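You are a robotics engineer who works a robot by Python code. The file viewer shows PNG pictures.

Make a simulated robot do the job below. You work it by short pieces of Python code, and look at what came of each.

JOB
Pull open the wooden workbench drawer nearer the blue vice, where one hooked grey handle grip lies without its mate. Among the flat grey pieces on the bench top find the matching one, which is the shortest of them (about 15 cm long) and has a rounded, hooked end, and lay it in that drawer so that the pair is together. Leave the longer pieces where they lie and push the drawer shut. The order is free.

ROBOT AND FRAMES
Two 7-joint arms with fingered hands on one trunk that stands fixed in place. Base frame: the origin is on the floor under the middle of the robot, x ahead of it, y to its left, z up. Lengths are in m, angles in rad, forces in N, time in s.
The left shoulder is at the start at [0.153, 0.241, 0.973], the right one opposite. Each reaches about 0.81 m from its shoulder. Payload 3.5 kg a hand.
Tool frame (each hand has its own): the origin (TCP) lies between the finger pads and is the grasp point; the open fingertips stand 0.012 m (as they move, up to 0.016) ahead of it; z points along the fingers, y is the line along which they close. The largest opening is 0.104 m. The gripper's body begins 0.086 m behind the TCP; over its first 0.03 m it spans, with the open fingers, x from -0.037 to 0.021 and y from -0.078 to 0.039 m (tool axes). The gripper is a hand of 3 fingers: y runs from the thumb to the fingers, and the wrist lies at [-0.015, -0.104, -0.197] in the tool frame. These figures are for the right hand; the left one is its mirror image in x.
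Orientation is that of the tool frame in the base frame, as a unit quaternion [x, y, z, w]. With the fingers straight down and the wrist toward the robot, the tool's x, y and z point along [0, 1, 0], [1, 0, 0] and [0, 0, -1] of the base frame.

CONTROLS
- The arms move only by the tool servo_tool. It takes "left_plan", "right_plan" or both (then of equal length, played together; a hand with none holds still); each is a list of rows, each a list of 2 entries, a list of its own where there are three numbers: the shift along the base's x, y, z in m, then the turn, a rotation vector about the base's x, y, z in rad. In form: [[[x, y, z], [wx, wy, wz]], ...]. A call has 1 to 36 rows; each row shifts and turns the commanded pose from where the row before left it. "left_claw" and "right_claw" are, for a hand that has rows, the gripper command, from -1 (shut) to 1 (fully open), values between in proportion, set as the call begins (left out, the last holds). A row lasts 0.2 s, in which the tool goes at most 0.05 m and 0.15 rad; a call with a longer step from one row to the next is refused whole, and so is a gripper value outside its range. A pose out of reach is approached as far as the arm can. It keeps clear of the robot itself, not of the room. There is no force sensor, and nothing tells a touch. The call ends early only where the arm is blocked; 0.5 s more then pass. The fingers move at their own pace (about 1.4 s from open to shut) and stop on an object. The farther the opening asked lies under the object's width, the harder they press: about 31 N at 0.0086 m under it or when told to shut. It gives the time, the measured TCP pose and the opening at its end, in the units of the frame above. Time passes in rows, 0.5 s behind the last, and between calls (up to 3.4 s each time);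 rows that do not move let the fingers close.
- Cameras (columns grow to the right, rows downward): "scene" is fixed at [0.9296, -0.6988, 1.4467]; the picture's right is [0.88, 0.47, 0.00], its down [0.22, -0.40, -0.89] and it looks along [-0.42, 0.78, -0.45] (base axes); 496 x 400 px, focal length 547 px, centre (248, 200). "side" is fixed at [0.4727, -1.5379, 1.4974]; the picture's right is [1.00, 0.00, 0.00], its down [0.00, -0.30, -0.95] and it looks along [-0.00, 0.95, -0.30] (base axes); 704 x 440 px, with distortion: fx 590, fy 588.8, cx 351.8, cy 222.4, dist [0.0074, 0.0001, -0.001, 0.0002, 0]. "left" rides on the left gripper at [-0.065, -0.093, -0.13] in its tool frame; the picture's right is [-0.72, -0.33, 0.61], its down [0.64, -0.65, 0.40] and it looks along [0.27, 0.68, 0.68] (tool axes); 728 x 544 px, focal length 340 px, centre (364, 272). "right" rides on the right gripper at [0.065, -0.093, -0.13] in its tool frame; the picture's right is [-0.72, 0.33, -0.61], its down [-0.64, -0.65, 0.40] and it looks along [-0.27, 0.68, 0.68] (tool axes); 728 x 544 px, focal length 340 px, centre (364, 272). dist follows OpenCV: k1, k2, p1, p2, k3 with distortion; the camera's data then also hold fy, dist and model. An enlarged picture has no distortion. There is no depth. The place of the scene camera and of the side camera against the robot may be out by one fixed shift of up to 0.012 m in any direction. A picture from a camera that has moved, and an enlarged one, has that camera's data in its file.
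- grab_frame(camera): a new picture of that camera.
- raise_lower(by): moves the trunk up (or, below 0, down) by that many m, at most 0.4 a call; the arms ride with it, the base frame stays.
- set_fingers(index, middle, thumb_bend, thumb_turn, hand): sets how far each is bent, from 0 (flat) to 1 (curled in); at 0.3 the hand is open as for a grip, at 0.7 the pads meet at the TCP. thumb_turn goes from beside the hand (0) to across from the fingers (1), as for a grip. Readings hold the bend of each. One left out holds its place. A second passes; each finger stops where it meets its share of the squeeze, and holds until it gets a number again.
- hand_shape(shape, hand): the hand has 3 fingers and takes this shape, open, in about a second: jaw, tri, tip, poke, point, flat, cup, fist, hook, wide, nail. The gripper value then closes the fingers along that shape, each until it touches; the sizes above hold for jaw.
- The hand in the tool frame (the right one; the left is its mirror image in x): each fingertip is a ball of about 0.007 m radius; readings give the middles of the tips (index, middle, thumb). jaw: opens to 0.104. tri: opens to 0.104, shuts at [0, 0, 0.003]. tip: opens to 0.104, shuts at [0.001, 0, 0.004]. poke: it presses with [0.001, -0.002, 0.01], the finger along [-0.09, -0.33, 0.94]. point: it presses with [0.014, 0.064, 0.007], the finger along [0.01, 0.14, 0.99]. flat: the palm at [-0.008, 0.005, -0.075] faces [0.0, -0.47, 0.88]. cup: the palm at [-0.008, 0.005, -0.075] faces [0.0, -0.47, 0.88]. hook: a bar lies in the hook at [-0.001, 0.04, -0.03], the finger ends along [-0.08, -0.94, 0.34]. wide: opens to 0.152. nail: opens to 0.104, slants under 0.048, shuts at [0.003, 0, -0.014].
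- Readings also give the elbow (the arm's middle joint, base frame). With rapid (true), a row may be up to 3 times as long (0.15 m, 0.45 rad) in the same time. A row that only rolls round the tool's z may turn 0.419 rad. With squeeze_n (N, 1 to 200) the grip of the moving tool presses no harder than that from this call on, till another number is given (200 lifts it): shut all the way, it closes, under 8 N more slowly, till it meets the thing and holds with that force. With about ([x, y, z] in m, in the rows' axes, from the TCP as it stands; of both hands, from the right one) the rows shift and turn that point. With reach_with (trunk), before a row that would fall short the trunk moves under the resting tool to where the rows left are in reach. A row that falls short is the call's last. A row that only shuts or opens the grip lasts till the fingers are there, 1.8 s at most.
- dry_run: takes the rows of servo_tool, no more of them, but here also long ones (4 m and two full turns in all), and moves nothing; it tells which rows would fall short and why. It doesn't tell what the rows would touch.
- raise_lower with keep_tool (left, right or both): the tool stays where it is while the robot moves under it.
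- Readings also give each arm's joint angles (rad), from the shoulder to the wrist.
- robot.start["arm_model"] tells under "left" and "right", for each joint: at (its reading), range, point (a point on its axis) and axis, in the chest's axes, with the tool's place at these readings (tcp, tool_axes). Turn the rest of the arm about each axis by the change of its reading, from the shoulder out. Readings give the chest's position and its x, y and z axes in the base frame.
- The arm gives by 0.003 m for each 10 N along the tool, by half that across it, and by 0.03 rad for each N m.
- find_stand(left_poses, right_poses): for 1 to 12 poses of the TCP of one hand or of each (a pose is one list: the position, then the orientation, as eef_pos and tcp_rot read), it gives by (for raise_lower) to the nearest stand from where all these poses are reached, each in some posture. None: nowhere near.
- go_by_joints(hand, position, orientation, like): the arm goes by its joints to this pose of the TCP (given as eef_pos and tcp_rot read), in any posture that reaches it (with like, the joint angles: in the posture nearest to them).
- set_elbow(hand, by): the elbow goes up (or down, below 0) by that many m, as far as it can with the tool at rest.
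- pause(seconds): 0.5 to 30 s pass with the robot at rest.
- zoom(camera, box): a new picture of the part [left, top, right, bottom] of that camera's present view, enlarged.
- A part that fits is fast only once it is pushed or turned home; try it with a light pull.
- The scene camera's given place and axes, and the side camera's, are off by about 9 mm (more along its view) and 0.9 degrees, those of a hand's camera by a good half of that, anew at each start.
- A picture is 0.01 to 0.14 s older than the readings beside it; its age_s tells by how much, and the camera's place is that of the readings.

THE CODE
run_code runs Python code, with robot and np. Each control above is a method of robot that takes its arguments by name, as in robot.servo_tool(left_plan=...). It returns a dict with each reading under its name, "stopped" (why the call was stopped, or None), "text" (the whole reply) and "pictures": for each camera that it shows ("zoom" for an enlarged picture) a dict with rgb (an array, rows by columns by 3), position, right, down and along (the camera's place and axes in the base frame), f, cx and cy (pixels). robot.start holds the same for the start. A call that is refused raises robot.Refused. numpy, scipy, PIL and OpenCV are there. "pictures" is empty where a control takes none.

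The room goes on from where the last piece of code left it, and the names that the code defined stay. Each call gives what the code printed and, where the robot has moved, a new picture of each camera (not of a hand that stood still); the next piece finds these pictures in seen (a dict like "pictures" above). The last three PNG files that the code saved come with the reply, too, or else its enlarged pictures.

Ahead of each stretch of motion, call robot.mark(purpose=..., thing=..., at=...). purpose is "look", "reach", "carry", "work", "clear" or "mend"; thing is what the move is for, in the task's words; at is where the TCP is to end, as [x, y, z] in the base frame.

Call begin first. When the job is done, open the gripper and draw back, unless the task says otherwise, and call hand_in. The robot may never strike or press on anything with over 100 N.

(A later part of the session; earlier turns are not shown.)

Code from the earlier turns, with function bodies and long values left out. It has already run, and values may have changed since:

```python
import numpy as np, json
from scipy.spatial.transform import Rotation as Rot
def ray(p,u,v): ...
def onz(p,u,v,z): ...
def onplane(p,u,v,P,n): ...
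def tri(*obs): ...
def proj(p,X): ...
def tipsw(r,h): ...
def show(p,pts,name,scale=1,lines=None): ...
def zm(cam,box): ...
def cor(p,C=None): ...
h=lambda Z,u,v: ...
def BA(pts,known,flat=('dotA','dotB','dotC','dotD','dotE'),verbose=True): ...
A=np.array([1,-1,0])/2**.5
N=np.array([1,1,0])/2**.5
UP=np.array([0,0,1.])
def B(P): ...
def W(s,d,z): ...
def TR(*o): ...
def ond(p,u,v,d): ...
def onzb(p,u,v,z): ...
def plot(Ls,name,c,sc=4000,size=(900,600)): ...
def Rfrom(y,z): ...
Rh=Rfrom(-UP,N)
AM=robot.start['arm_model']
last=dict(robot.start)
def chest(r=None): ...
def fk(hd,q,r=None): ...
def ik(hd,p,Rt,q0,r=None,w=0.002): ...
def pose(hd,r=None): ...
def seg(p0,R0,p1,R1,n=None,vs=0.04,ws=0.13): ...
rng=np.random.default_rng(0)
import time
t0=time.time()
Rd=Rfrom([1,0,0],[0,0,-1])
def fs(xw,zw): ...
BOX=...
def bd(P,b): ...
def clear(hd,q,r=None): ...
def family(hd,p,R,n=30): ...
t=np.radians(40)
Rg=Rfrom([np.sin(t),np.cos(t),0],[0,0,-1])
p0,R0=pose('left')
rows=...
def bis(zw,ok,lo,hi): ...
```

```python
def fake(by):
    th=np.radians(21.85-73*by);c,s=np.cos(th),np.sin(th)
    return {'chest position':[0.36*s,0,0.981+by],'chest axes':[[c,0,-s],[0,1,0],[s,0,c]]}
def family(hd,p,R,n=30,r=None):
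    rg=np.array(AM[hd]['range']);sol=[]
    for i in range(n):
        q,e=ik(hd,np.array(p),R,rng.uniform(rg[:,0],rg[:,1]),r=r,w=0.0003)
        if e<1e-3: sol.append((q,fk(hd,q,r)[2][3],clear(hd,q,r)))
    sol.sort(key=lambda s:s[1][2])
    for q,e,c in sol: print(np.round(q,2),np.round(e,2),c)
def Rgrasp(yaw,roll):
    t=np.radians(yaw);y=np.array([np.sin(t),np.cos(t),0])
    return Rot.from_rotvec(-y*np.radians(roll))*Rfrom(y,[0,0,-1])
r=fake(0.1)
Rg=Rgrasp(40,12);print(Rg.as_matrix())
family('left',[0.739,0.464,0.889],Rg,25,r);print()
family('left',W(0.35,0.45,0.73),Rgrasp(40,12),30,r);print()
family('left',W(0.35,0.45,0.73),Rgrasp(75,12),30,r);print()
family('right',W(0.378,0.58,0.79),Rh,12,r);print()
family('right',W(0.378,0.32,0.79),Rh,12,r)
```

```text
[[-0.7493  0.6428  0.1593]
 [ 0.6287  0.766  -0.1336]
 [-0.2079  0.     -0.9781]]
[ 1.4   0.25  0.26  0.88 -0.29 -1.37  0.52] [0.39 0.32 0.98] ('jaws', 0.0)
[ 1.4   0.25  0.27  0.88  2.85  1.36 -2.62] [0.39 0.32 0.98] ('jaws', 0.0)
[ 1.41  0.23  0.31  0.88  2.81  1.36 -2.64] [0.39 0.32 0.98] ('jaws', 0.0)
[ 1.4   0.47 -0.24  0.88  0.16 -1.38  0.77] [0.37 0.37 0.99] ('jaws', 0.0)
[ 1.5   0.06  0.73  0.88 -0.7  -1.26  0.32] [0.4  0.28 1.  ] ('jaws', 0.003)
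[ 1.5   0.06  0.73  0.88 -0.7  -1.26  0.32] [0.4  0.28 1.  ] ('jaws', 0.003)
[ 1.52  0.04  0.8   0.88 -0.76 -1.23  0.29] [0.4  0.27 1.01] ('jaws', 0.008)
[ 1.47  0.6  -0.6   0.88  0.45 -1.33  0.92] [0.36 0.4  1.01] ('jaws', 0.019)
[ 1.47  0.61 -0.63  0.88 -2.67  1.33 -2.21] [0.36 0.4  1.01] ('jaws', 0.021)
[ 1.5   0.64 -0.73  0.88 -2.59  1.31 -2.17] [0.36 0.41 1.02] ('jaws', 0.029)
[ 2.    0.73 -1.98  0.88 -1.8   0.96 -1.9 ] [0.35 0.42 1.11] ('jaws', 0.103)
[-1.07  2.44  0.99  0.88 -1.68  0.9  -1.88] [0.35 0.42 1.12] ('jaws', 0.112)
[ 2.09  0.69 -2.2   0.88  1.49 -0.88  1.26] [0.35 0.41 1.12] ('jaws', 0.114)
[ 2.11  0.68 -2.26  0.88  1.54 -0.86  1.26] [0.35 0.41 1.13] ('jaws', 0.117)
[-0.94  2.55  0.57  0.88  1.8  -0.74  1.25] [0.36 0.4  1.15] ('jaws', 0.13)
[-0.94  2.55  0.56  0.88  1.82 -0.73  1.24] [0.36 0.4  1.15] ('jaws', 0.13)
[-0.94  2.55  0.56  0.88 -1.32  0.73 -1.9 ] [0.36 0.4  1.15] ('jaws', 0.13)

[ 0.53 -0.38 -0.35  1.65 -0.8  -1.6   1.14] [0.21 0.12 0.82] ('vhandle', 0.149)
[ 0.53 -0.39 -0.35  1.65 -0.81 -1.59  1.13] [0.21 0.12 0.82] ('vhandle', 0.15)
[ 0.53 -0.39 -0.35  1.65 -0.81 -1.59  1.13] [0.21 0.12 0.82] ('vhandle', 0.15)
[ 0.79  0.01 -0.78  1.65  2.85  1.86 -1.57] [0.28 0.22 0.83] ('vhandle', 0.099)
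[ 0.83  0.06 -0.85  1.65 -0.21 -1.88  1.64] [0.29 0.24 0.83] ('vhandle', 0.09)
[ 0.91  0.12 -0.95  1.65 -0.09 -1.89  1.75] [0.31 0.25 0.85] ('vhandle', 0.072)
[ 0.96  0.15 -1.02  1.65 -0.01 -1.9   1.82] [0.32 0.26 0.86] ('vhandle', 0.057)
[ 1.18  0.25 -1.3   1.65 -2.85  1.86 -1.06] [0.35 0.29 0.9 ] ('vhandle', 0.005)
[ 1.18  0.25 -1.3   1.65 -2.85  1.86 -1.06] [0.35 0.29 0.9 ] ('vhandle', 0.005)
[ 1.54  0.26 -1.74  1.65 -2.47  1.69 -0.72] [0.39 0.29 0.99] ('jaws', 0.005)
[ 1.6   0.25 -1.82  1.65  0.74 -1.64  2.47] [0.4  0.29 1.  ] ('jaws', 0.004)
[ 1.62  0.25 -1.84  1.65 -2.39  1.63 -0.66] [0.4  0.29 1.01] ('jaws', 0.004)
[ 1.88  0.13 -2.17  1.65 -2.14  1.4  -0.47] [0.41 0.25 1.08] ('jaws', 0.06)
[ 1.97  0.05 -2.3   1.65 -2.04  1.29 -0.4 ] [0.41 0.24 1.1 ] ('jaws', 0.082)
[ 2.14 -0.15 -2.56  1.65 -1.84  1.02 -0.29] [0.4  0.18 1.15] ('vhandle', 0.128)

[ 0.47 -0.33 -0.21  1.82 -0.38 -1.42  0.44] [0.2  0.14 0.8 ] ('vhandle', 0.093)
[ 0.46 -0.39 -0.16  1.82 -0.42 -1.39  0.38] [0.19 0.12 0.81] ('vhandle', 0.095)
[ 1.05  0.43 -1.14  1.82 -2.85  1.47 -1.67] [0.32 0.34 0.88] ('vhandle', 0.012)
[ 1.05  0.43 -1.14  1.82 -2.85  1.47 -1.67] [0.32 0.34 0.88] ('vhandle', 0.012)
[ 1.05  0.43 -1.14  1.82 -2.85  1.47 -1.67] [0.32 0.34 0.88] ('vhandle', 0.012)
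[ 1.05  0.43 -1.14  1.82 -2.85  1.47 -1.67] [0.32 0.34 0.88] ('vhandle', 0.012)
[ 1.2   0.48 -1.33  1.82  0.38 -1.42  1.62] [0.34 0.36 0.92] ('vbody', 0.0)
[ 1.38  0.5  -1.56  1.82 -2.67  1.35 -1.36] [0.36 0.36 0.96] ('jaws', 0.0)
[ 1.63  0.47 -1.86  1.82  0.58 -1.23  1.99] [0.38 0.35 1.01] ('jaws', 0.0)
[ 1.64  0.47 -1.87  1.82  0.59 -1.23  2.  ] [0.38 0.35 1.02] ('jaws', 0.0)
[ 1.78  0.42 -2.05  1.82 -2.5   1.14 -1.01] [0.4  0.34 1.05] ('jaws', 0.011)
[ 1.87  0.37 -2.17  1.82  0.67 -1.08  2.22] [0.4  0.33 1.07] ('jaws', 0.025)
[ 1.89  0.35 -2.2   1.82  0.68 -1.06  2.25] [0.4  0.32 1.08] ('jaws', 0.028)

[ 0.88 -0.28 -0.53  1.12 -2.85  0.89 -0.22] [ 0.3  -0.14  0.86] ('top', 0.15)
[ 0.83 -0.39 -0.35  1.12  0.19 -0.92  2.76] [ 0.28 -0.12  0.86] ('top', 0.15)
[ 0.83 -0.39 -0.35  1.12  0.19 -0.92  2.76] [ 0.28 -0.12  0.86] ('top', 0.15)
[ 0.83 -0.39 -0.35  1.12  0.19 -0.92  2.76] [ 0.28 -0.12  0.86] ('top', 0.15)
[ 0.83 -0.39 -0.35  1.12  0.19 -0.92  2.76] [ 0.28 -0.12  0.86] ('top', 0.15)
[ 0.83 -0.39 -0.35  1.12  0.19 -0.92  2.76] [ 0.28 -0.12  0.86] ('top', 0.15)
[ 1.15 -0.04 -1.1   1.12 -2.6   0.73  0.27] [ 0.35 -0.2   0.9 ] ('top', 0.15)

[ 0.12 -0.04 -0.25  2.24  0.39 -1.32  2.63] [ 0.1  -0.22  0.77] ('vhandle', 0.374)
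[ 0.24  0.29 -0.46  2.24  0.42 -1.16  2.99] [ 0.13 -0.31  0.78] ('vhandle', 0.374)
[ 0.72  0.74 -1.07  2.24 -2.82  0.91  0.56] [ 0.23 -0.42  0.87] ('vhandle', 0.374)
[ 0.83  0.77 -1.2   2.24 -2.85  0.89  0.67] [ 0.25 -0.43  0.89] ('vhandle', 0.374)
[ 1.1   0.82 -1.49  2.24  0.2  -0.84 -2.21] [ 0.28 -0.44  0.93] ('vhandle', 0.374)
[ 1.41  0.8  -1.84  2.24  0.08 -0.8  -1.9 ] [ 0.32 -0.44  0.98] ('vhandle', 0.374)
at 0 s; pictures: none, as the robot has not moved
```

```python
def upd(r,pr=True):
    for k,v in r.items():
        if k not in('pictures','text'): last[k]=v
    if pr: print(r['text'])
    return r
robot.mark(purpose='reach',thing='cup pull of the drawer nearer the vice',at=[float(x) for x in W(0.378,0.50,0.76)])
upd(robot.raise_lower(by=0.1,keep_tool='both'))
upd(robot.hand_shape(shape='hook',hand='right'))
```

```text
clock: 2.1
left_eef_pos: [0.3674, 0.3462, 1.0778]
left_tcp_rot: [0.707, 0.707, 0.0, 0.0]
left_finger_gap: 0.1038
left_shape: jaw
left_bend: [0.3, 0.3, 0.3, 0.97]
left_fingertips: [[-0.0059, 0.0579, 0.0036], [0.0115, 0.0592, 0.0039], [0.0005, -0.059, 0.0018]]
left_joint angles: [0.862, 1.707, 0.246, 2.34, 1.815, -1.623, 0.796]
left_elbow: [0.1055, 0.5386, 1.1295]
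right_eef_pos: [0.4612, -0.0828, 1.146]
right_tcp_rot: [0.708, 0.706, 0.0, 0.0]
right_finger_gap: 0.1036
right_shape: jaw
right_bend: [0.3, 0.3, 0.3, 0.97]
right_fingertips: [[0.0061, 0.058, 0.0027], [-0.0115, 0.0595, 0.0039], [0.0003, -0.0595, 0.0024]]
right_joint angles: [2.44, 0.487, -1.312, 1.861, 1.616, -1.813, 1.375]
right_elbow: [0.3341, -0.3569, 1.2433]
trunk travel left (down, up): [-0.175, 0.579]
chest position: [0.0896, -0.0006, 1.0783]
chest axes: [[0.9679, 0.0, -0.2513], [0.0, 1.0, 0.0], [0.2513, 0.0, 0.9679]]
clock: 3.7
left_eef_pos: [0.3676, 0.3463, 1.0782]
left_tcp_rot: [0.707, 0.707, 0.0, 0.0]
left_finger_gap: 0.1038
left_shape: jaw
left_bend: [0.3, 0.3, 0.3, 0.97]
left_fingertips: [[-0.0059, 0.0579, 0.0036], [0.0115, 0.0592, 0.0039], [0.0005, -0.059, 0.0018]]
left_joint angles: [0.864, 1.709, 0.248, 2.34, 1.817, -1.623, 0.796]
left_elbow: [0.1055, 0.5386, 1.1295]
right_eef_pos: [0.4614, -0.083, 1.1466]
right_tcp_rot: [0.708, 0.706, 0.0, 0.0]
right_finger_gap: 0.0398
right_shape: hook
right_bend: [0.57, 0.49, 0.76, 0.13]
right_fingertips: [[0.0083, 0.034, -0.0156], [-0.0108, 0.0408, -0.0075], [0.0493, 0.0491, -0.0423]]
right_joint angles: [2.442, 0.487, -1.311, 1.859, 1.616, -1.813, 1.375]
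right_elbow: [0.3341, -0.3569, 1.2433]
trunk travel left (down, up): [-0.175, 0.579]
chest position: [0.09, -0.0006, 1.0782]
chest axes: [[0.9678, 0.0, -0.2516], [0.0, 1.0, 0.0], [0.2516, 0.0, 0.9678]]
at 4 s; pictures: scene, right, side
```

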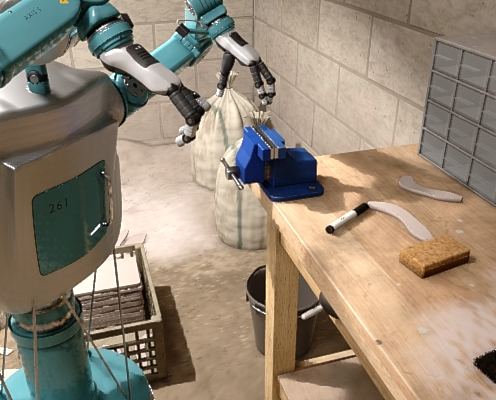

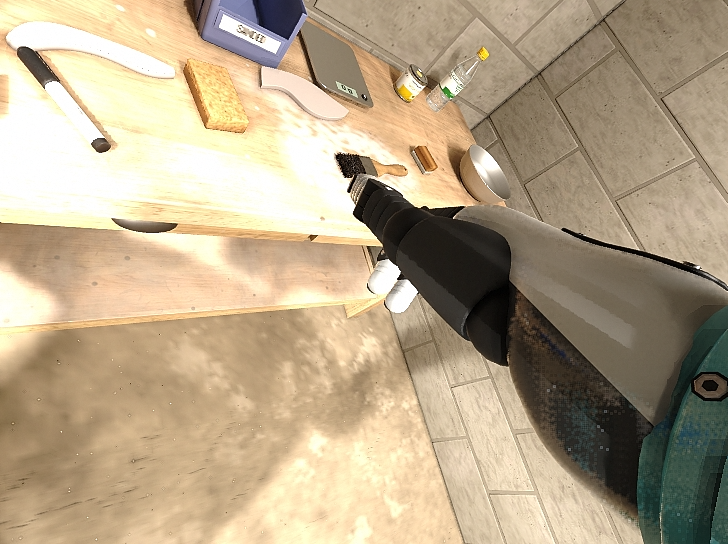

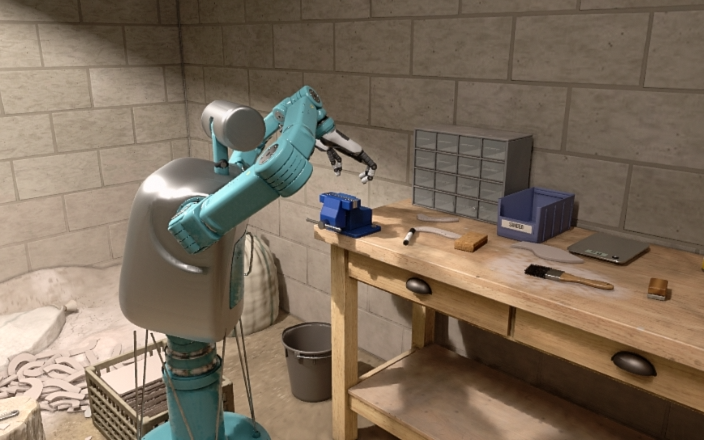

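```python
Z20=zm('side',[325,135,405,195]); T=tipsw(last,'right')
show(cor(Z20),T,'a.png',2)
Z21=zm('scene',[150,70,230,155]); show(cor(Z21),T,'b.png',2)
```

```text
at 4 s; pictures: a.png, b.png
```

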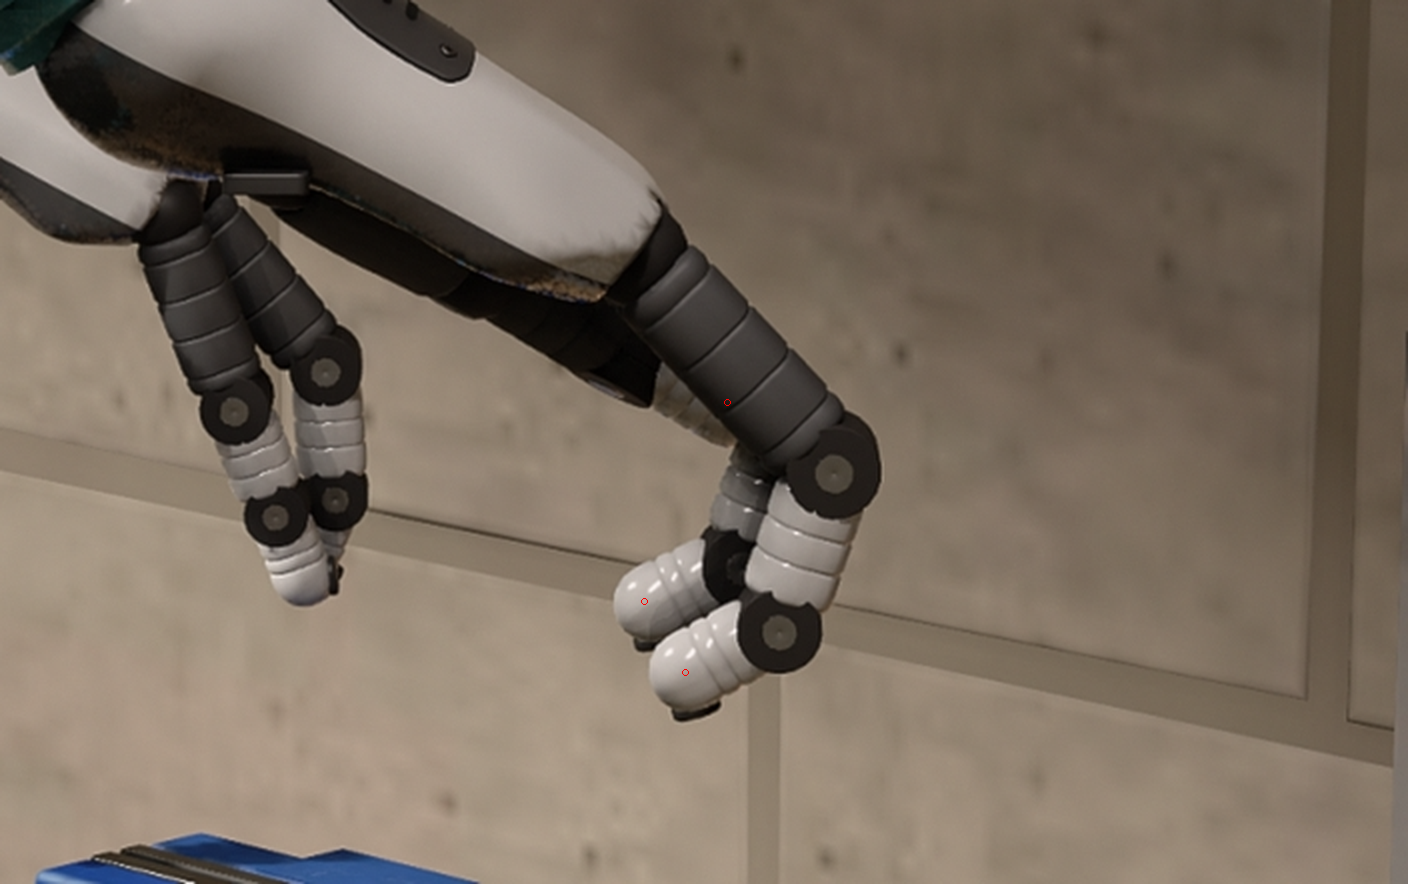

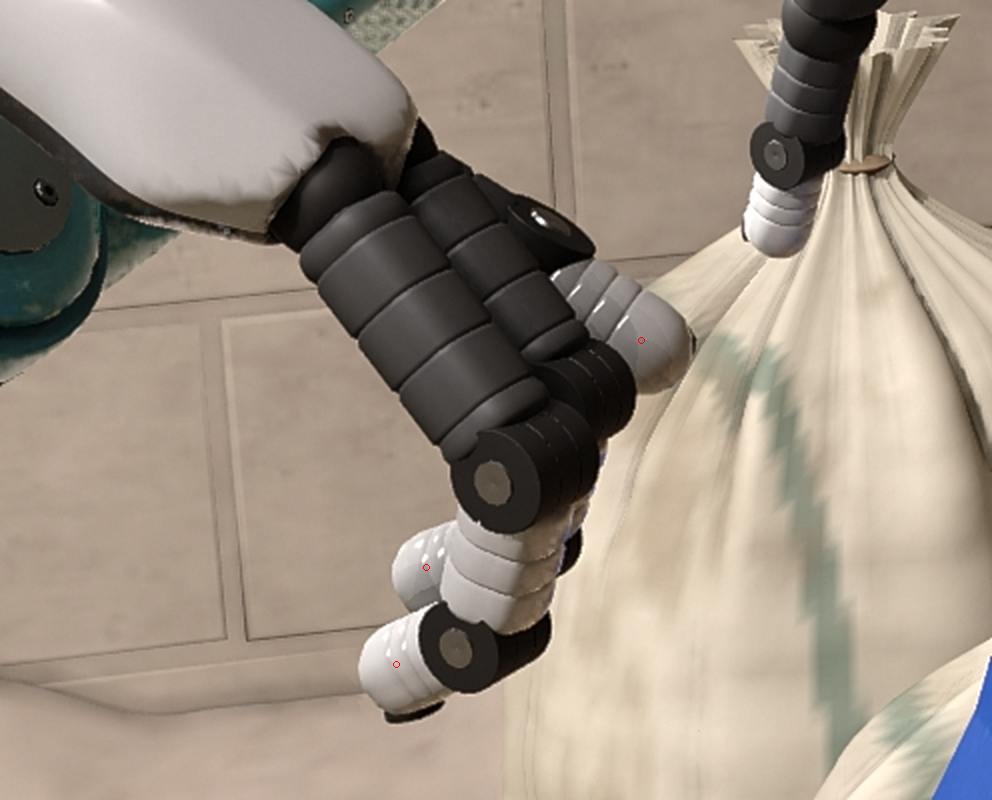

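```python
def Rhook(yaw,pitch,roll):
    return Rot.from_rotvec(UP*np.radians(yaw))*Rot.from_rotvec(A*np.radians(pitch))*Rot.from_rotvec(N*np.radians(roll))*Rh
tp=np.array(last['right_fingertips']);mid=(tp[0]+tp[1])/2
for ypr in [(0,0,0),(20,5,10),(20,0,10),(20,5,18),(15,10,10),(20,10,15)]:
    R=Rhook(*ypr);p=W(0.378,0.571,0.735)-R.apply(mid)
    w=p+R.apply([-0.015,-0.104,-0.197])
    print(ypr,'idx-mid',B(R.apply(tp[0]-tp[1])),'thumb',B(R.apply(tp[2]-mid)),'dir',B(R.apply([-0.08,-0.94,0.34])),'reach',np.linalg.norm(w-fk('right',last['right_joint angles'])[2][1]).round(3))
def curve(ctrl,R0,R1,rot=(0,1),vs=0.042,ws=0.135,ease=True,nmin=1):
    # Bezier through control points, turning on the way; rows are sized to the step limits
    ctrl=[np.array(c,float) for c in ctrl];rv=(R1*R0.inv()).as_rotvec()
    def bz(t):
        P=ctrl
        while len(P)>1: P=[a*(1-t)+b*t for a,b in zip(P[:-1],P[1:])]
        return P[0]
    def at(t): return bz(t),Rot.from_rotvec(rv*np.clip((t-rot[0])/(rot[1]-rot[0]),0,1))*R0
    ts=np.linspace(0,1,201);PS=[at(t) for t in ts]
    c=np.r_[0,np.cumsum([max(np.linalg.norm(b[0]-a[0])/vs,(b[1]*a[1].inv()).magnitude()/ws,1e-6) for a,b in zip(PS[:-1],PS[1:])])]
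    n=max(nmin,int(np.ceil(c[-1]+(1.3 if ease else 0))))
    wts=np.ones(n)
    if ease and n>=4: wts[0]=0.6;wts[-1]=0.4;wts[-2]=0.8
    u=np.r_[0,np.cumsum(wts)]/wts.sum()
    return [at(np.interp(x*c[-1],c,ts)) for x in u]
def torows(PS): return [[[float(x) for x in b[0]-a[0]],[float(x) for x in (b[1]*a[1].inv()).as_rotvec()]] for a,b in zip(PS[:-1],PS[1:])]
p0,R0=pose('right')
RH=Rhook(20,5,12);p1=W(0.378,0.54,0.733)-RH.apply(mid)
PS=curve([p0,W(0.385,0.40,0.90),W(0.38,0.44,0.77),p1],R0,RH,rot=(0,0.9))
rows=torows(PS);print(len(rows),B(p1))
hp=np.array([[x,y,z] for x in(-0.03,0.06) for y in(-0.05,0.075) for z in(-0.13,0)]+[[0.065,-0.093,-0.13]])
print([round(min(bd(X,b) for X in p+R.apply(hp) for b in BOX.values()),3) for p,R in PS])
more=seg(p1,RH,p1+N*0.031,RH)+seg(p1,RH,p1+UP*0.028,RH)+seg(p1,RH,p1-N*0.27,RH)
print(robot.dry_run(right_plan=rows+more)['text'])
```

```text
(0, 0, 0) idx-mid [ 0.0191 -0.0081  0.0068] thumb [ 0.0505 -0.0308 -0.0117] dir [-0.08  0.34  0.94] reach 0.531
(20, 5, 10) idx-mid [ 0.0216 -0.001   0.0027] thumb [ 0.0547 -0.0108 -0.0229] dir [-0.0085  0.2702  0.9657] reach 0.567
(20, 0, 10) idx-mid [ 0.0216 -0.0008  0.0034] thumb [ 0.0554 -0.0126 -0.0203] dir [-0.0369  0.3484  0.9396] reach 0.569
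(20, 5, 18) idx-mid [ 0.0218 -0.0007 -0.0001] thumb [ 0.0515 -0.0114 -0.0293] dir [0.113  0.3164 0.9449] reach 0.581
(15, 10, 10) idx-mid [ 0.0215 -0.0031  0.0019] thumb [ 0.053  -0.0135 -0.0253] dir [0.0371 0.1877 0.9844] reach 0.556
(20, 10, 15) idx-mid [ 0.0218 -0.0008  0.0002] thumb [ 0.0519 -0.0088 -0.0294] dir [0.0966 0.2199 0.9736] reach 0.576
21 [0.3836 0.5509 0.7702]
[np.float64(0.299), np.float64(0.281), np.float64(0.254), np.float64(0.221), np.float64(0.187), np.float64(0.156), np.float64(0.127), np.float64(0.102), np.float64(0.082), np.float64(0.071), np.float64(0.064), np.float64(0.058), np.float64(0.058), np.float64(0.047), np.float64(0.035), np.float64(0.027), np.float64(0.018), np.float64(0.011), np.float64(0.005), np.float64(0.015), np.float64(0.009), np.float64(0.005)]
every row is in reach
right fingertips at the last pose, as now bent (base frame): [[0.487, -0.062, 0.761], [0.473, -0.047, 0.76], [0.511, -0.1, 0.736]]
at 4 s; pictures: scene, side
```

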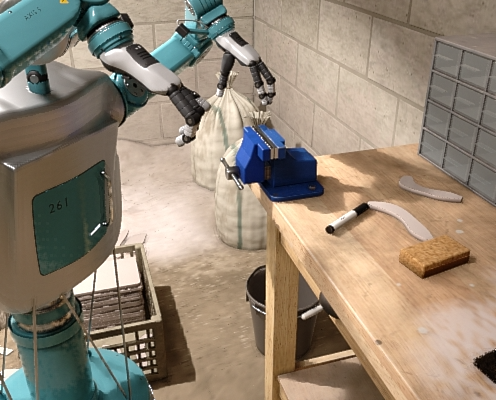

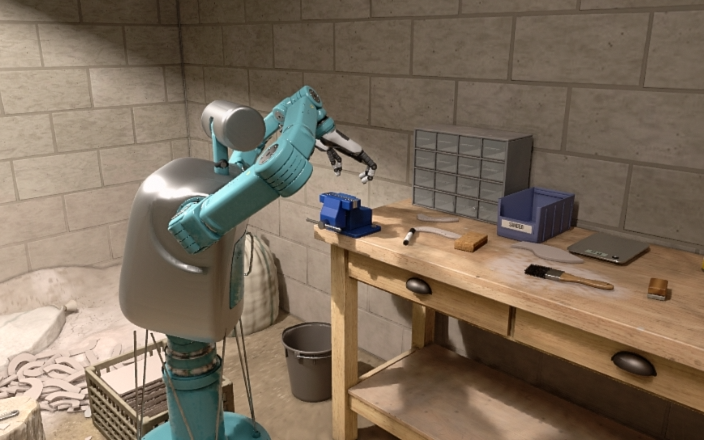

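```python
RH=Rhook(17,10,10);p1=W(0.378,0.535,0.728)-RH.apply(mid)
PS=curve([p0,W(0.385,0.36,0.90),W(0.38,0.40,0.76),p1],R0,RH,rot=(0,0.9))
rows=torows(PS)
hp=np.array(list(tp)+[[0.065,-0.093,-0.13],[0,0.07,-0.04],[0,0.06,-0.01],[-0.028,-0.05,-0.09],[0.03,-0.05,-0.09]])
print(len(rows),[float(round(min(bd(X,b) for X in p+R.apply(hp) for b in BOX.values()),3)) for p,R in PS])
more=seg(p1,RH,p1+N*0.036,RH)+seg(p1,RH,p1+UP*0.028,RH)+seg(p1,RH,p1-N*0.27,RH)
d=robot.dry_run(right_plan=rows+more)['text'];print(d)
if d.startswith('every'):
    robot.mark(purpose='reach',thing='cup pull of the drawer nearer the vice',at=[float(x) for x in p1])
    upd(robot.servo_tool(right_plan=rows,right_claw=0.8))
    cmdR=(p1,RH)
    print([B(x) for x in tipsw(last,'right')])
```

```text
22 [0.332, 0.322, 0.303, 0.272, 0.245, 0.221, 0.199, 0.176, 0.156, 0.14, 0.129, 0.123, 0.118, 0.114, 0.112, 0.113, 0.116, 0.114, 0.111, 0.109, 0.106, 0.094, 0.08]
every row is in reach
right fingertips at the last pose, as now bent (base frame): [[0.487, -0.062, 0.756], [0.473, -0.046, 0.756], [0.51, -0.1, 0.731]]
clock: 8.6
left_eef_pos: [0.3675, 0.3464, 1.0782]
left_tcp_rot: [0.707, 0.707, 0.0, 0.0]
left_finger_gap: 0.1038
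left_shape: jaw
left_bend: [0.3, 0.3, 0.3, 0.97]
left_fingertips: [[-0.0059, 0.0579, 0.0036], [0.0115, 0.0592, 0.0039], [0.0005, -0.059, 0.0018]]
left_joint angles: [0.864, 1.698, 0.239, 2.346, 1.806, -1.627, 0.799]
left_elbow: [0.1065, 0.5398, 1.1276]
right_eef_pos: [0.6535, 0.112, 0.7646]
right_tcp_rot: [-0.607, 0.206, -0.119, 0.758]
right_finger_gap: 0.0362
right_shape: hook
right_bend: [0.68, 0.6, 0.76, 0.13]
right_fingertips: [[0.0076, 0.028, -0.0185], [-0.0096, 0.0312, -0.0132], [0.0489, 0.0481, -0.0421]]
right_joint angles: [1.173, 0.148, -1.25, 1.011, 1.789, -0.461, 2.337]
right_elbow: [0.3582, -0.2578, 0.9006]
right joints allow a turn about the tool's z of: [0.524, -0.175]
trunk travel left (down, up): [-0.175, 0.579]
chest position: [0.0895, -0.0005, 1.082]
chest axes: [[0.9686, 0.0, -0.2486], [0.0, 1.0, 0.0], [0.2486, 0.0, 0.9686]]
[array([0.3894, 0.5296, 0.7329]), array([0.3711, 0.5294, 0.7336]), array([0.4304, 0.5231, 0.7023])]
at 9 s; pictures: scene, right, side
```

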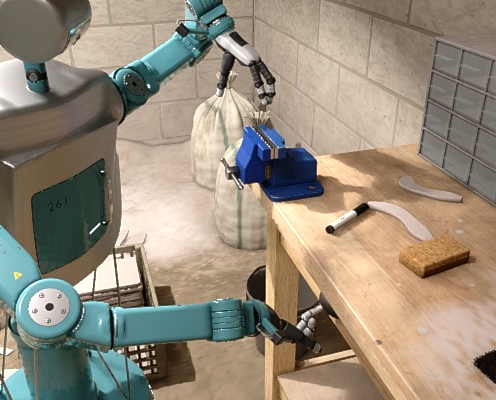

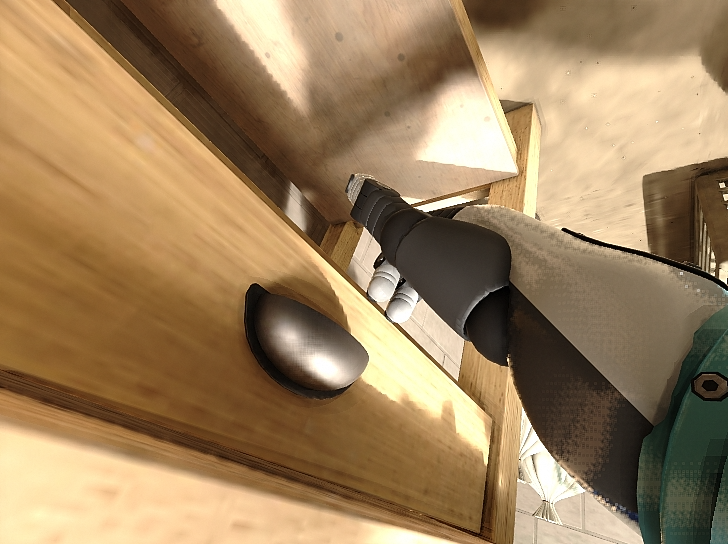

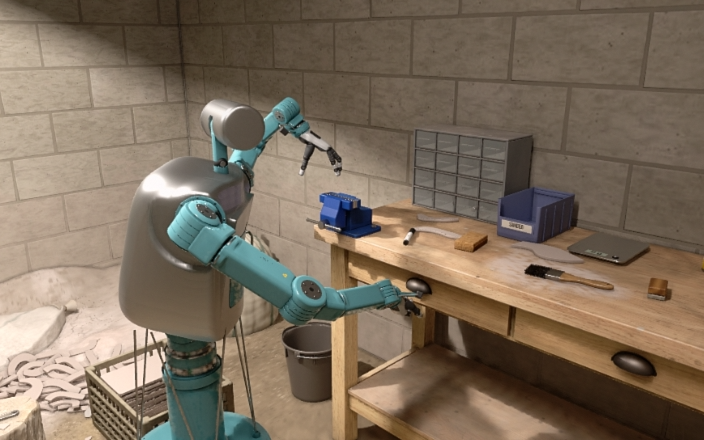

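```python
def cup(dd=0):
    th=np.linspace(0,np.pi,25)
    return [[W(0.378+0.045*np.cos(t),0.5835-dd-0.027*np.sin(t),0.751) for t in th],[W(0.378+0.051*np.cos(t),0.5815-dd,0.751+0.039*np.sin(t)) for t in th],
      [W(0.067,0.5835-dd,0.707),W(0.69,0.5835-dd,0.707),W(0.69,0.5835-dd,0.826),W(0.067,0.5835-dd,0.826),W(0.067,0.5835-dd,0.707)]]
T=tipsw(last,'right')
Z22=zm('right',[220,230,440,420]); show(cor(Z22),T,'a.png',2,cup())
Z23=zm('scene',[270,280,360,370]); show(cor(Z23),T,'b.png',2,cup())
Z24=zm('side',[370,265,460,325]); show(cor(Z24),T,'c.png',2,cup())
```

```text
at 9 s; pictures: a.png, b.png, c.png
```

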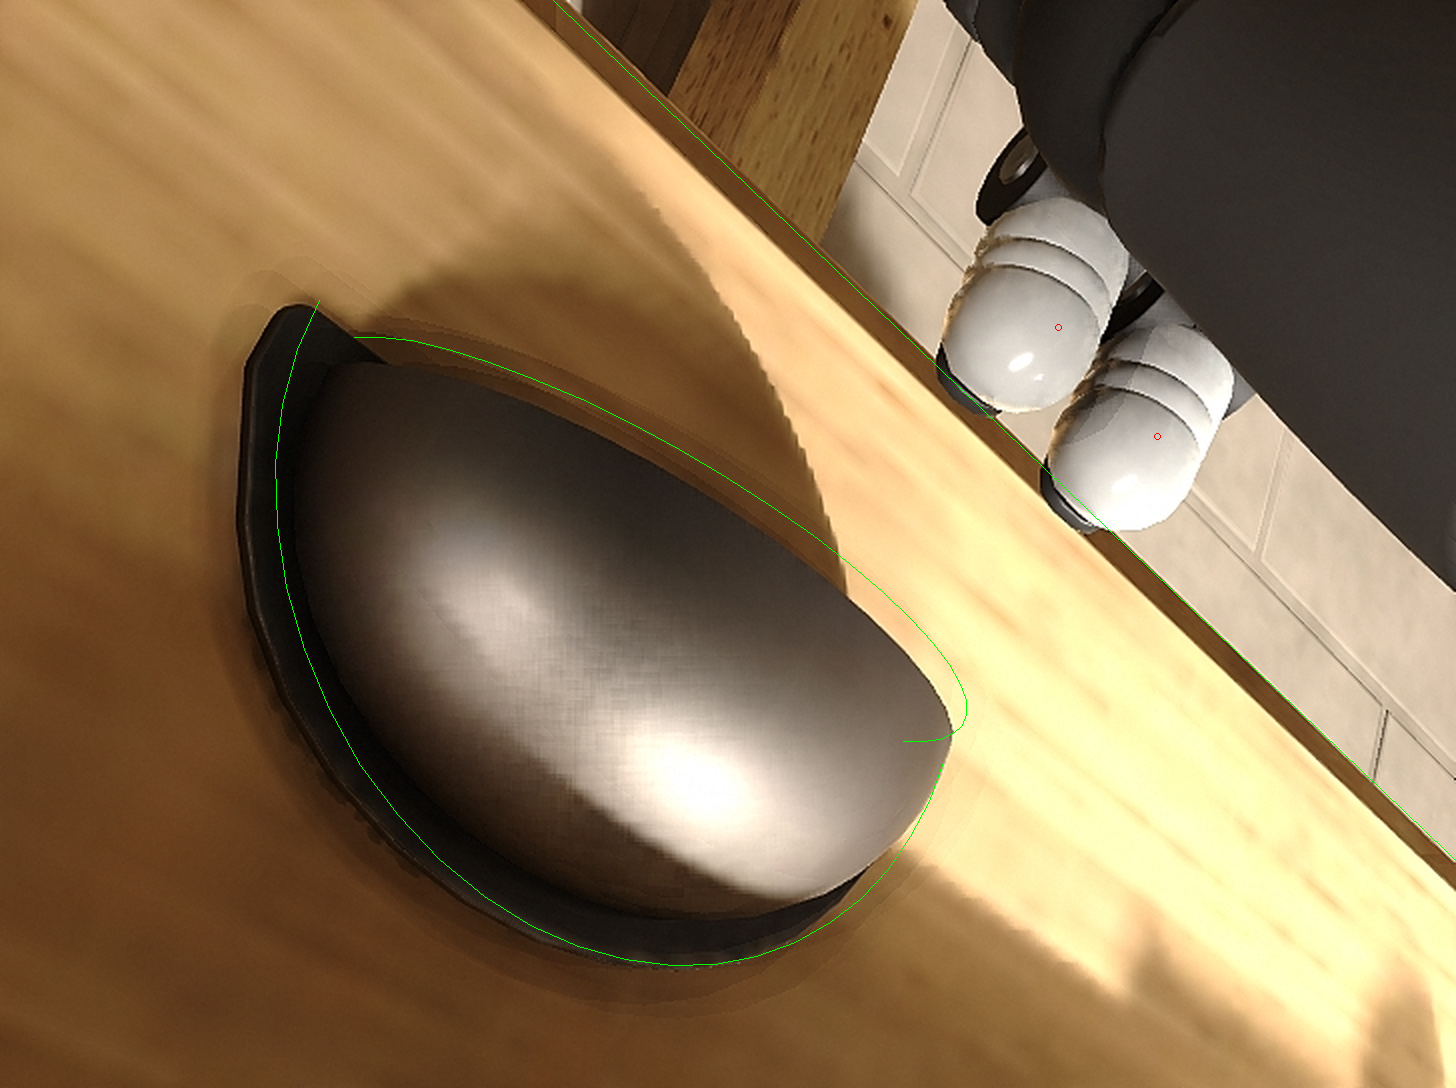

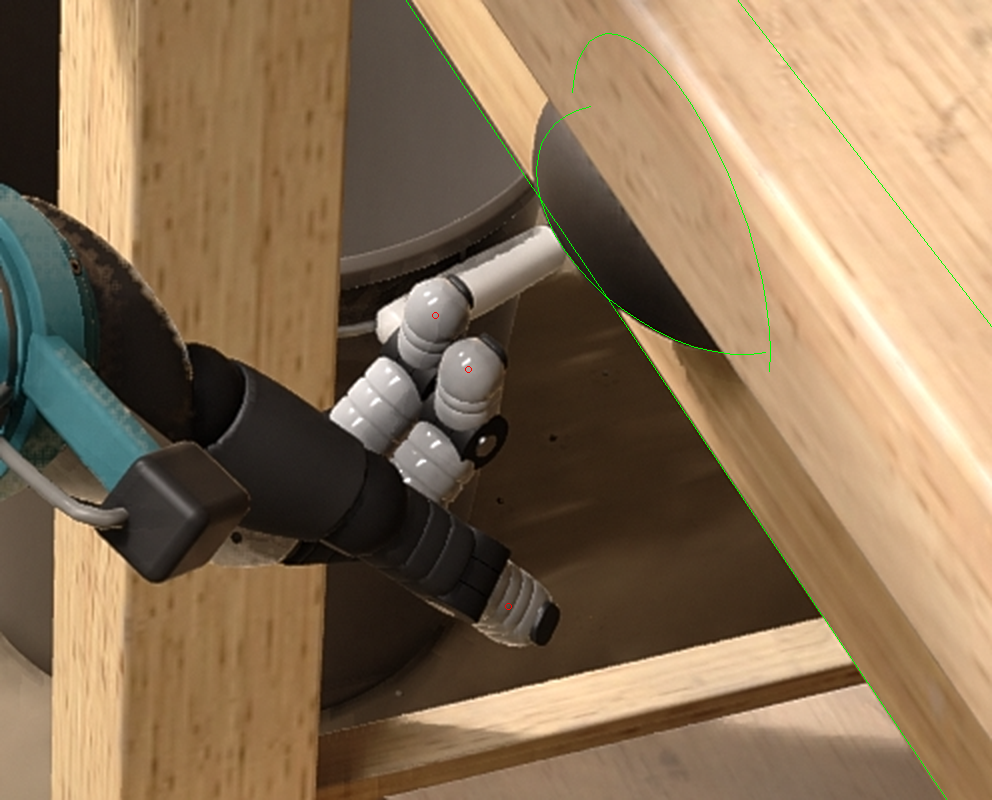

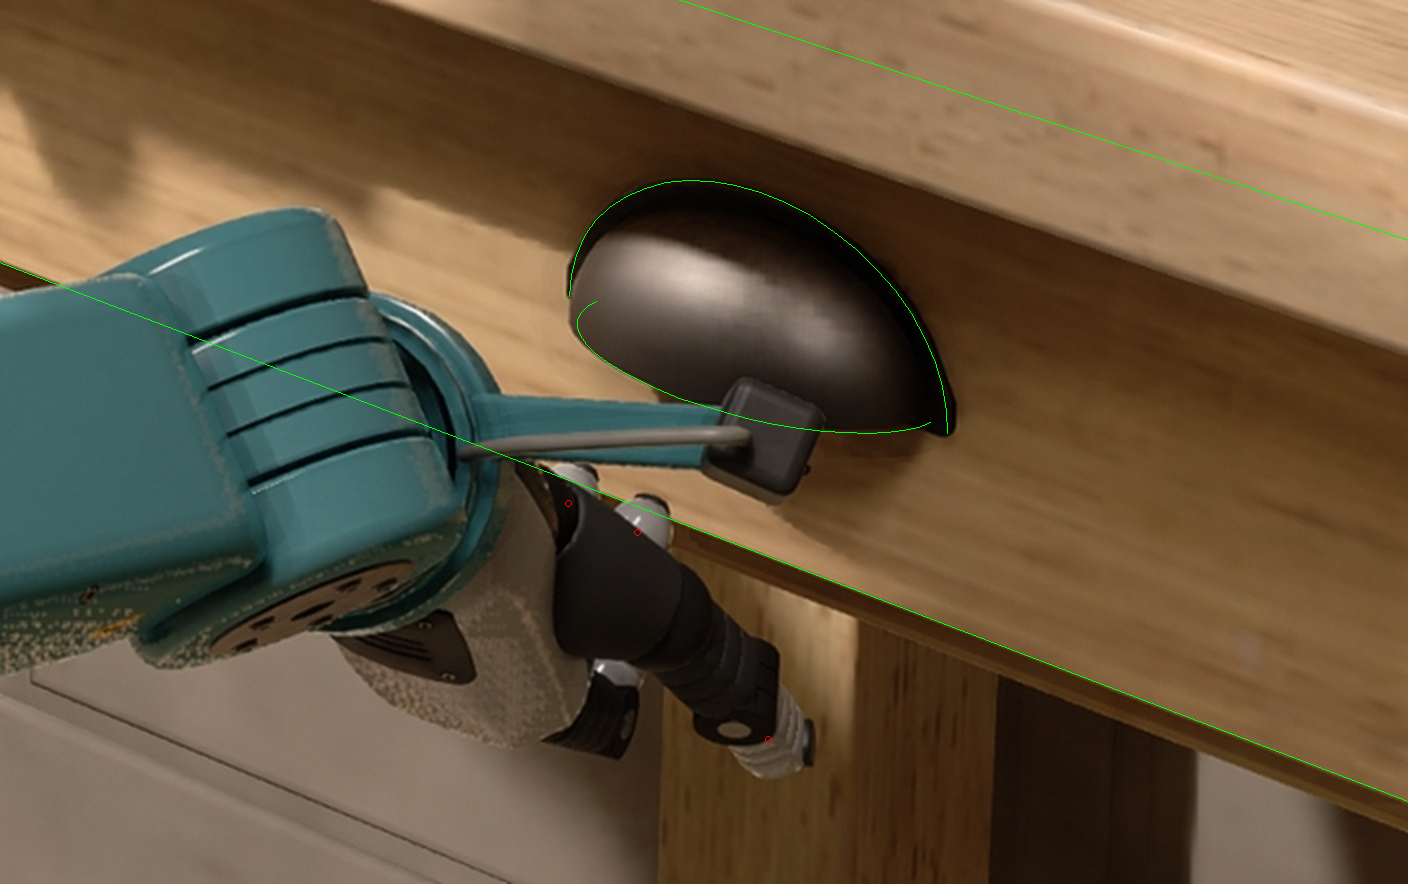

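```python
p1,RH=cmdR
d1=W(-0.002,0.0412,0.0); d2=UP*0.0285
PS=[(p1,RH),(p1+d1*0.4,RH),(p1+d1*0.8,RH),(p1+d1+UP*0.002,RH),(p1+d1+UP*0.010,RH),(p1+d1+UP*0.021,RH),(p1+d1+d2,RH)]
robot.mark(purpose='reach',thing='cup pull of the drawer nearer the vice',at=[float(x) for x in PS[-1][0]])
upd(robot.servo_tool(right_plan=torows(PS)));cmdR=PS[-1]
T=tipsw(last,'right');print([B(x) for x in T])
Z22=zm('right',[270,200,470,380]); show(cor(Z22),T,'a.png',1,cup())
Z23=zm('scene',[270,280,360,370]); show(cor(Z23),T,'b.png',2,cup())
```

```text
clock: 10.2
left_eef_pos: [0.3677, 0.3463, 1.0782]
left_tcp_rot: [0.707, 0.707, 0.0, 0.0]
left_finger_gap: 0.1038
left_shape: jaw
left_bend: [0.3, 0.3, 0.3, 0.97]
left_fingertips: [[-0.0059, 0.0579, 0.0036], [0.0115, 0.0592, 0.0039], [0.0005, -0.059, 0.0018]]
left_joint angles: [0.864, 1.698, 0.241, 2.346, 1.806, -1.627, 0.798]
left_elbow: [0.1065, 0.5398, 1.1276]
right_eef_pos: [0.6816, 0.1426, 0.7925]
right_tcp_rot: [-0.608, 0.206, -0.119, 0.757]
right_finger_gap: 0.0362
right_shape: hook
right_bend: [0.68, 0.6, 0.76, 0.13]
right_fingertips: [[0.0076, 0.028, -0.0185], [-0.0096, 0.0312, -0.0132], [0.0489, 0.0481, -0.0421]]
right_joint angles: [1.285, 0.014, -1.274, 0.803, 1.909, -0.499, 2.269]
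right_elbow: [0.3711, -0.2155, 0.9263]
right joints allow a turn about the tool's z of: [0.349, -0.175]
trunk travel left (down, up): [-0.175, 0.579]
chest position: [0.0897, -0.0004, 1.0817]
chest axes: [[0.9685, 0.0, -0.249], [0.0, 1.0, -0.0001], [0.249, 0.0001, 0.9685]]
[array([0.3877, 0.5711, 0.7608]), array([0.3694, 0.5709, 0.7615]), array([0.4288, 0.5645, 0.7303])]
at 10 s; pictures: scene, right, side, a.png, b.png
```

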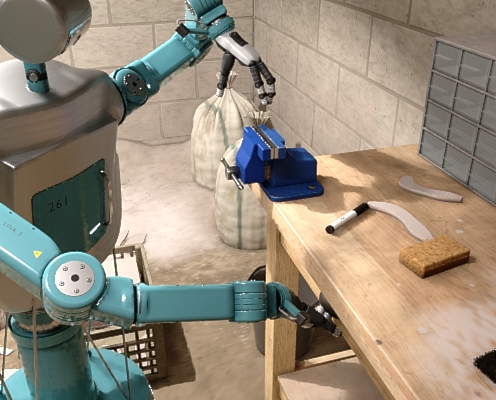

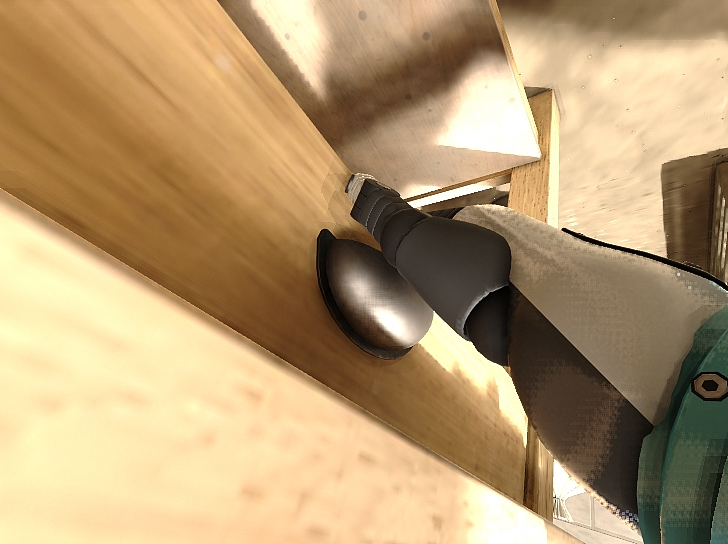

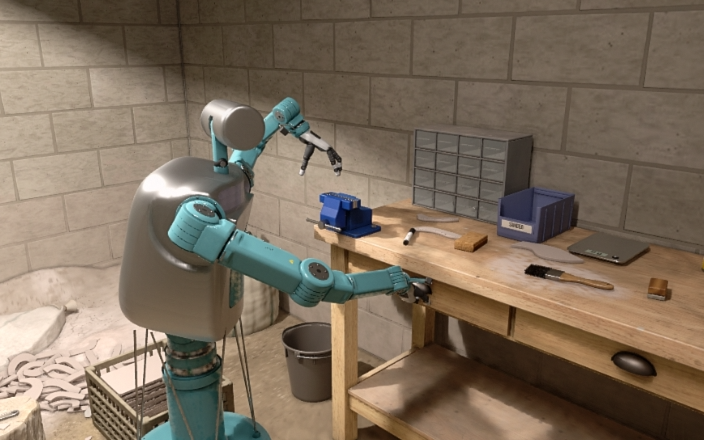

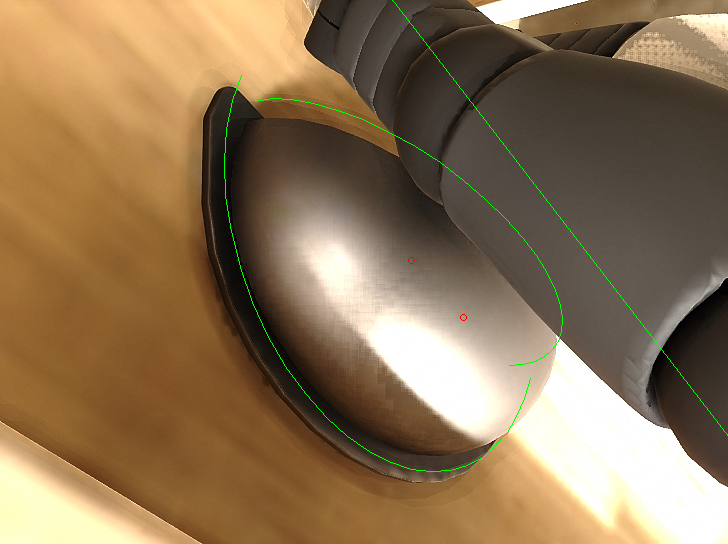

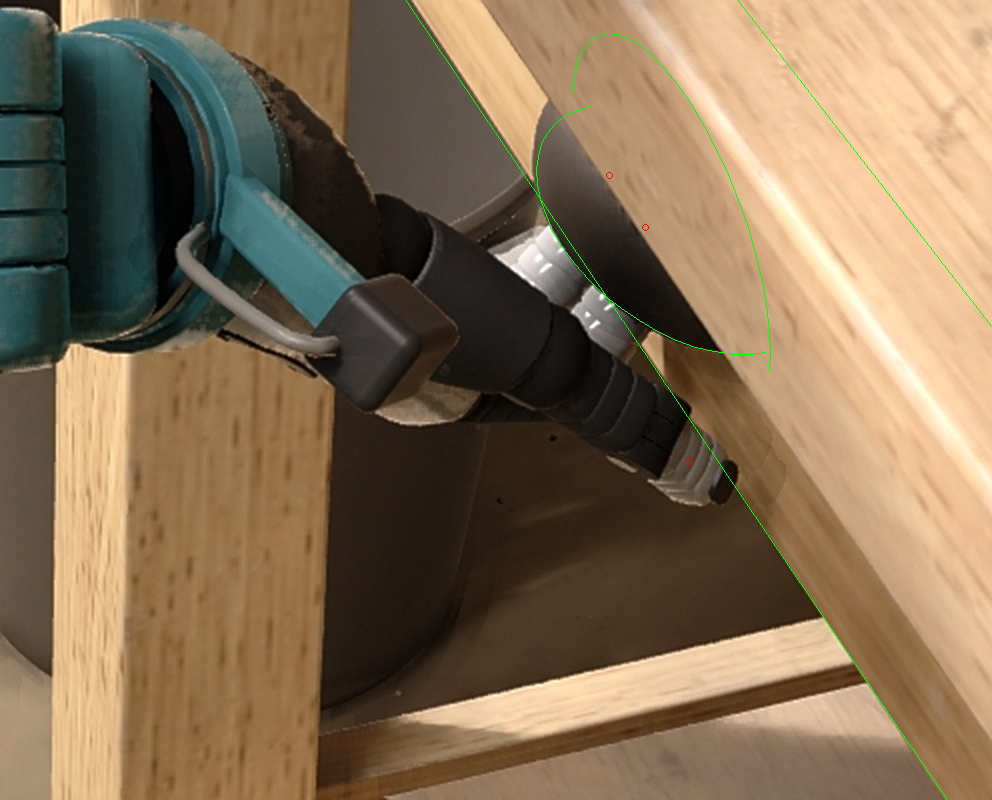

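```python
p1,RH=cmdR
steps=[0.004,0.007,0.012,0.018,0.022,0.022,0.022,0.022,0.018,0.014,0.009]
rows=[[[float(x) for x in -N*s],[0,0,0]] for s in steps]
robot.mark(purpose='work',thing='drawer nearer the vice (pull open)',at=[float(x) for x in p1-N*sum(steps)])
upd(robot.servo_tool(right_plan=rows));cmdR=(p1-N*sum(steps),RH)
T=tipsw(last,'right');print([B(x) for x in T],cmdR[0])
```

```text
clock: 12.8
left_eef_pos: [0.3679, 0.3443, 1.0778]
left_tcp_rot: [0.707, 0.707, 0.0, 0.0]
left_finger_gap: 0.1038
left_shape: jaw
left_bend: [0.3, 0.3, 0.3, 0.97]
left_fingertips: [[-0.0059, 0.0579, 0.0036], [0.0115, 0.0592, 0.0039], [0.0005, -0.059, 0.0018]]
left_joint angles: [0.864, 1.696, 0.237, 2.346, 1.805, -1.628, 0.799]
left_elbow: [0.1065, 0.5398, 1.1276]
right_eef_pos: [0.5636, 0.0252, 0.7961]
right_tcp_rot: [-0.605, 0.204, -0.122, 0.76]
right_finger_gap: 0.036
right_shape: hook
right_bend: [0.69, 0.6, 0.76, 0.13]
right_fingertips: [[0.0065, 0.0283, -0.0187], [-0.0096, 0.0312, -0.0132], [0.0489, 0.0481, -0.0421]]
right_joint angles: [1.182, 0.632, -1.435, 1.719, 1.323, -0.297, 2.995]
right_elbow: [0.3205, -0.396, 0.924]
right joints allow a turn about the tool's z of: [0.0, 0.0]
trunk travel left (down, up): [-0.175, 0.579]
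chest position: [0.09, 0.0012, 1.0805]
chest axes: [[0.9685, -0.0001, -0.2489], [0.0, 1.0, -0.0003], [0.2489, 0.0003, 0.9685]]
[array([0.3862, 0.4044, 0.7642]), array([0.369 , 0.4048, 0.765 ]), array([0.4284, 0.3986, 0.7338])] [0.5623 0.0222 0.7946]
at 13 s; pictures: scene, right, side
```

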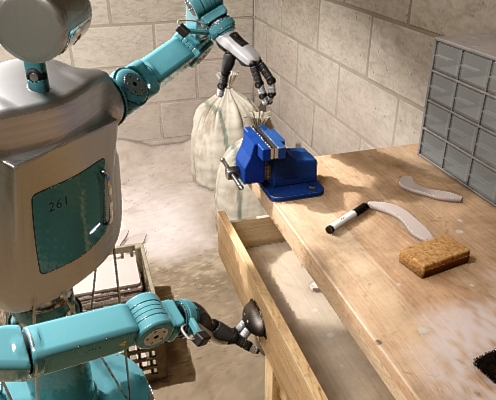

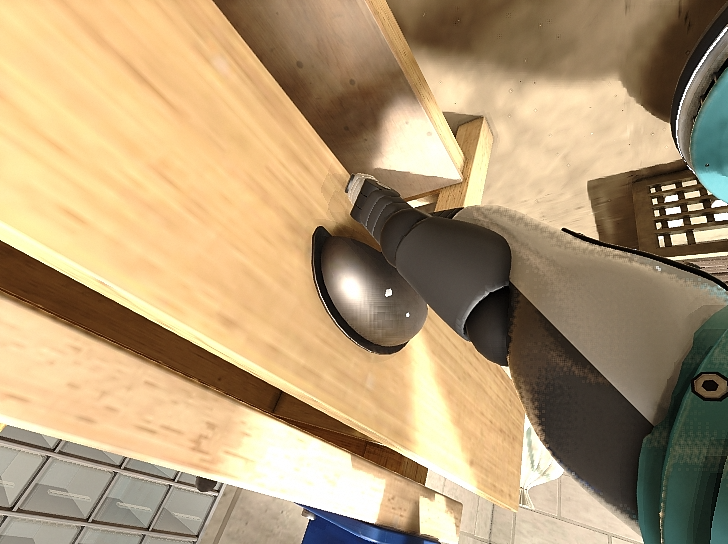

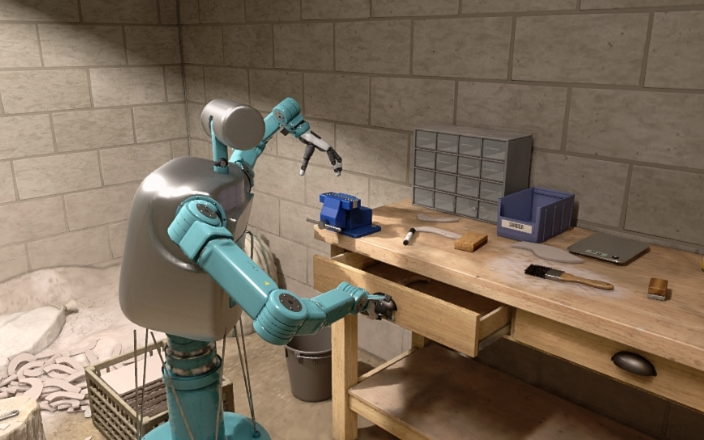

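```python
Z25=zm('scene',[200,190,420,400]); show(cor(Z25),T,'a.png',2,cup(0.162))
Z26=zm('side',[300,240,530,370]); show(cor(Z26),T,'b.png',2,cup(0.162))
p1,RH=cmdR
print(robot.dry_run(right_plan=seg(p1,RH,p1-N*0.11,RH,n=6))['text'])
family('right',p1-N*0.1,RH,30)
```

```text
every row is in reach
right fingertips at the last pose, as now bent (base frame): [[0.48, -0.069, 0.763], [0.467, -0.055, 0.764], [0.505, -0.102, 0.732]]
[ 0.23  0.08 -0.06  2.03  1.03 -1.39  2.36] [ 0.13 -0.26  0.77] ('top', 0.421)
[ 0.26 -0.31  0.22  2.03  0.81 -1.72  2.12] [ 0.14 -0.15  0.79] ('top', 0.421)
[ 0.27 -0.34  0.24  2.03 -2.36  1.74 -1.05] [ 0.14 -0.15  0.79] ('top', 0.421)
[ 0.28 -0.38  0.28  2.03  0.75 -1.77  2.06] [ 0.14 -0.13  0.79] ('vhandle', 0.42)
[ 0.28 -0.39  0.29  2.03  0.74 -1.78  2.05] [ 0.15 -0.13  0.79] ('vhandle', 0.418)
[ 0.51  0.74 -0.7   2.03 -1.86  0.68 -0.43] [ 0.19 -0.43  0.85] ('top', 0.421)
[ 0.73  0.87 -1.    2.03  1.31 -0.48  2.82] [ 0.22 -0.45  0.89] ('top', 0.421)
[ 0.75  0.88 -1.03  2.03 -1.83  0.46 -0.31] [ 0.22 -0.46  0.9 ] ('top', 0.421)
[ 1.04  0.95 -1.4   2.03  1.27 -0.26  2.99] [ 0.25 -0.47  0.94] ('top', 0.421)
[ 1.04  0.95 -1.4   2.03  1.27 -0.26  2.99] [ 0.25 -0.47  0.94] ('top', 0.421)
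[ 1.28  0.95 -1.68  2.03  1.05 -0.13 -2.99] [ 0.28 -0.47  0.97] ('top', 0.421)
[ 1.43  0.93 -1.87  2.03 -2.85  0.06  0.97] [ 0.29 -0.47  0.99] ('top', 0.421)
[ 1.43  0.93 -1.87  2.03  0.24 -0.06 -2.12] [ 0.29 -0.47  0.99] ('top', 0.421)
[ 1.87  0.73 -2.46  2.03  1.84  0.37  2.79] [ 0.35 -0.43  1.07] ('top', 0.421)
at 13 s; pictures: scene, side, a.png, b.png
```

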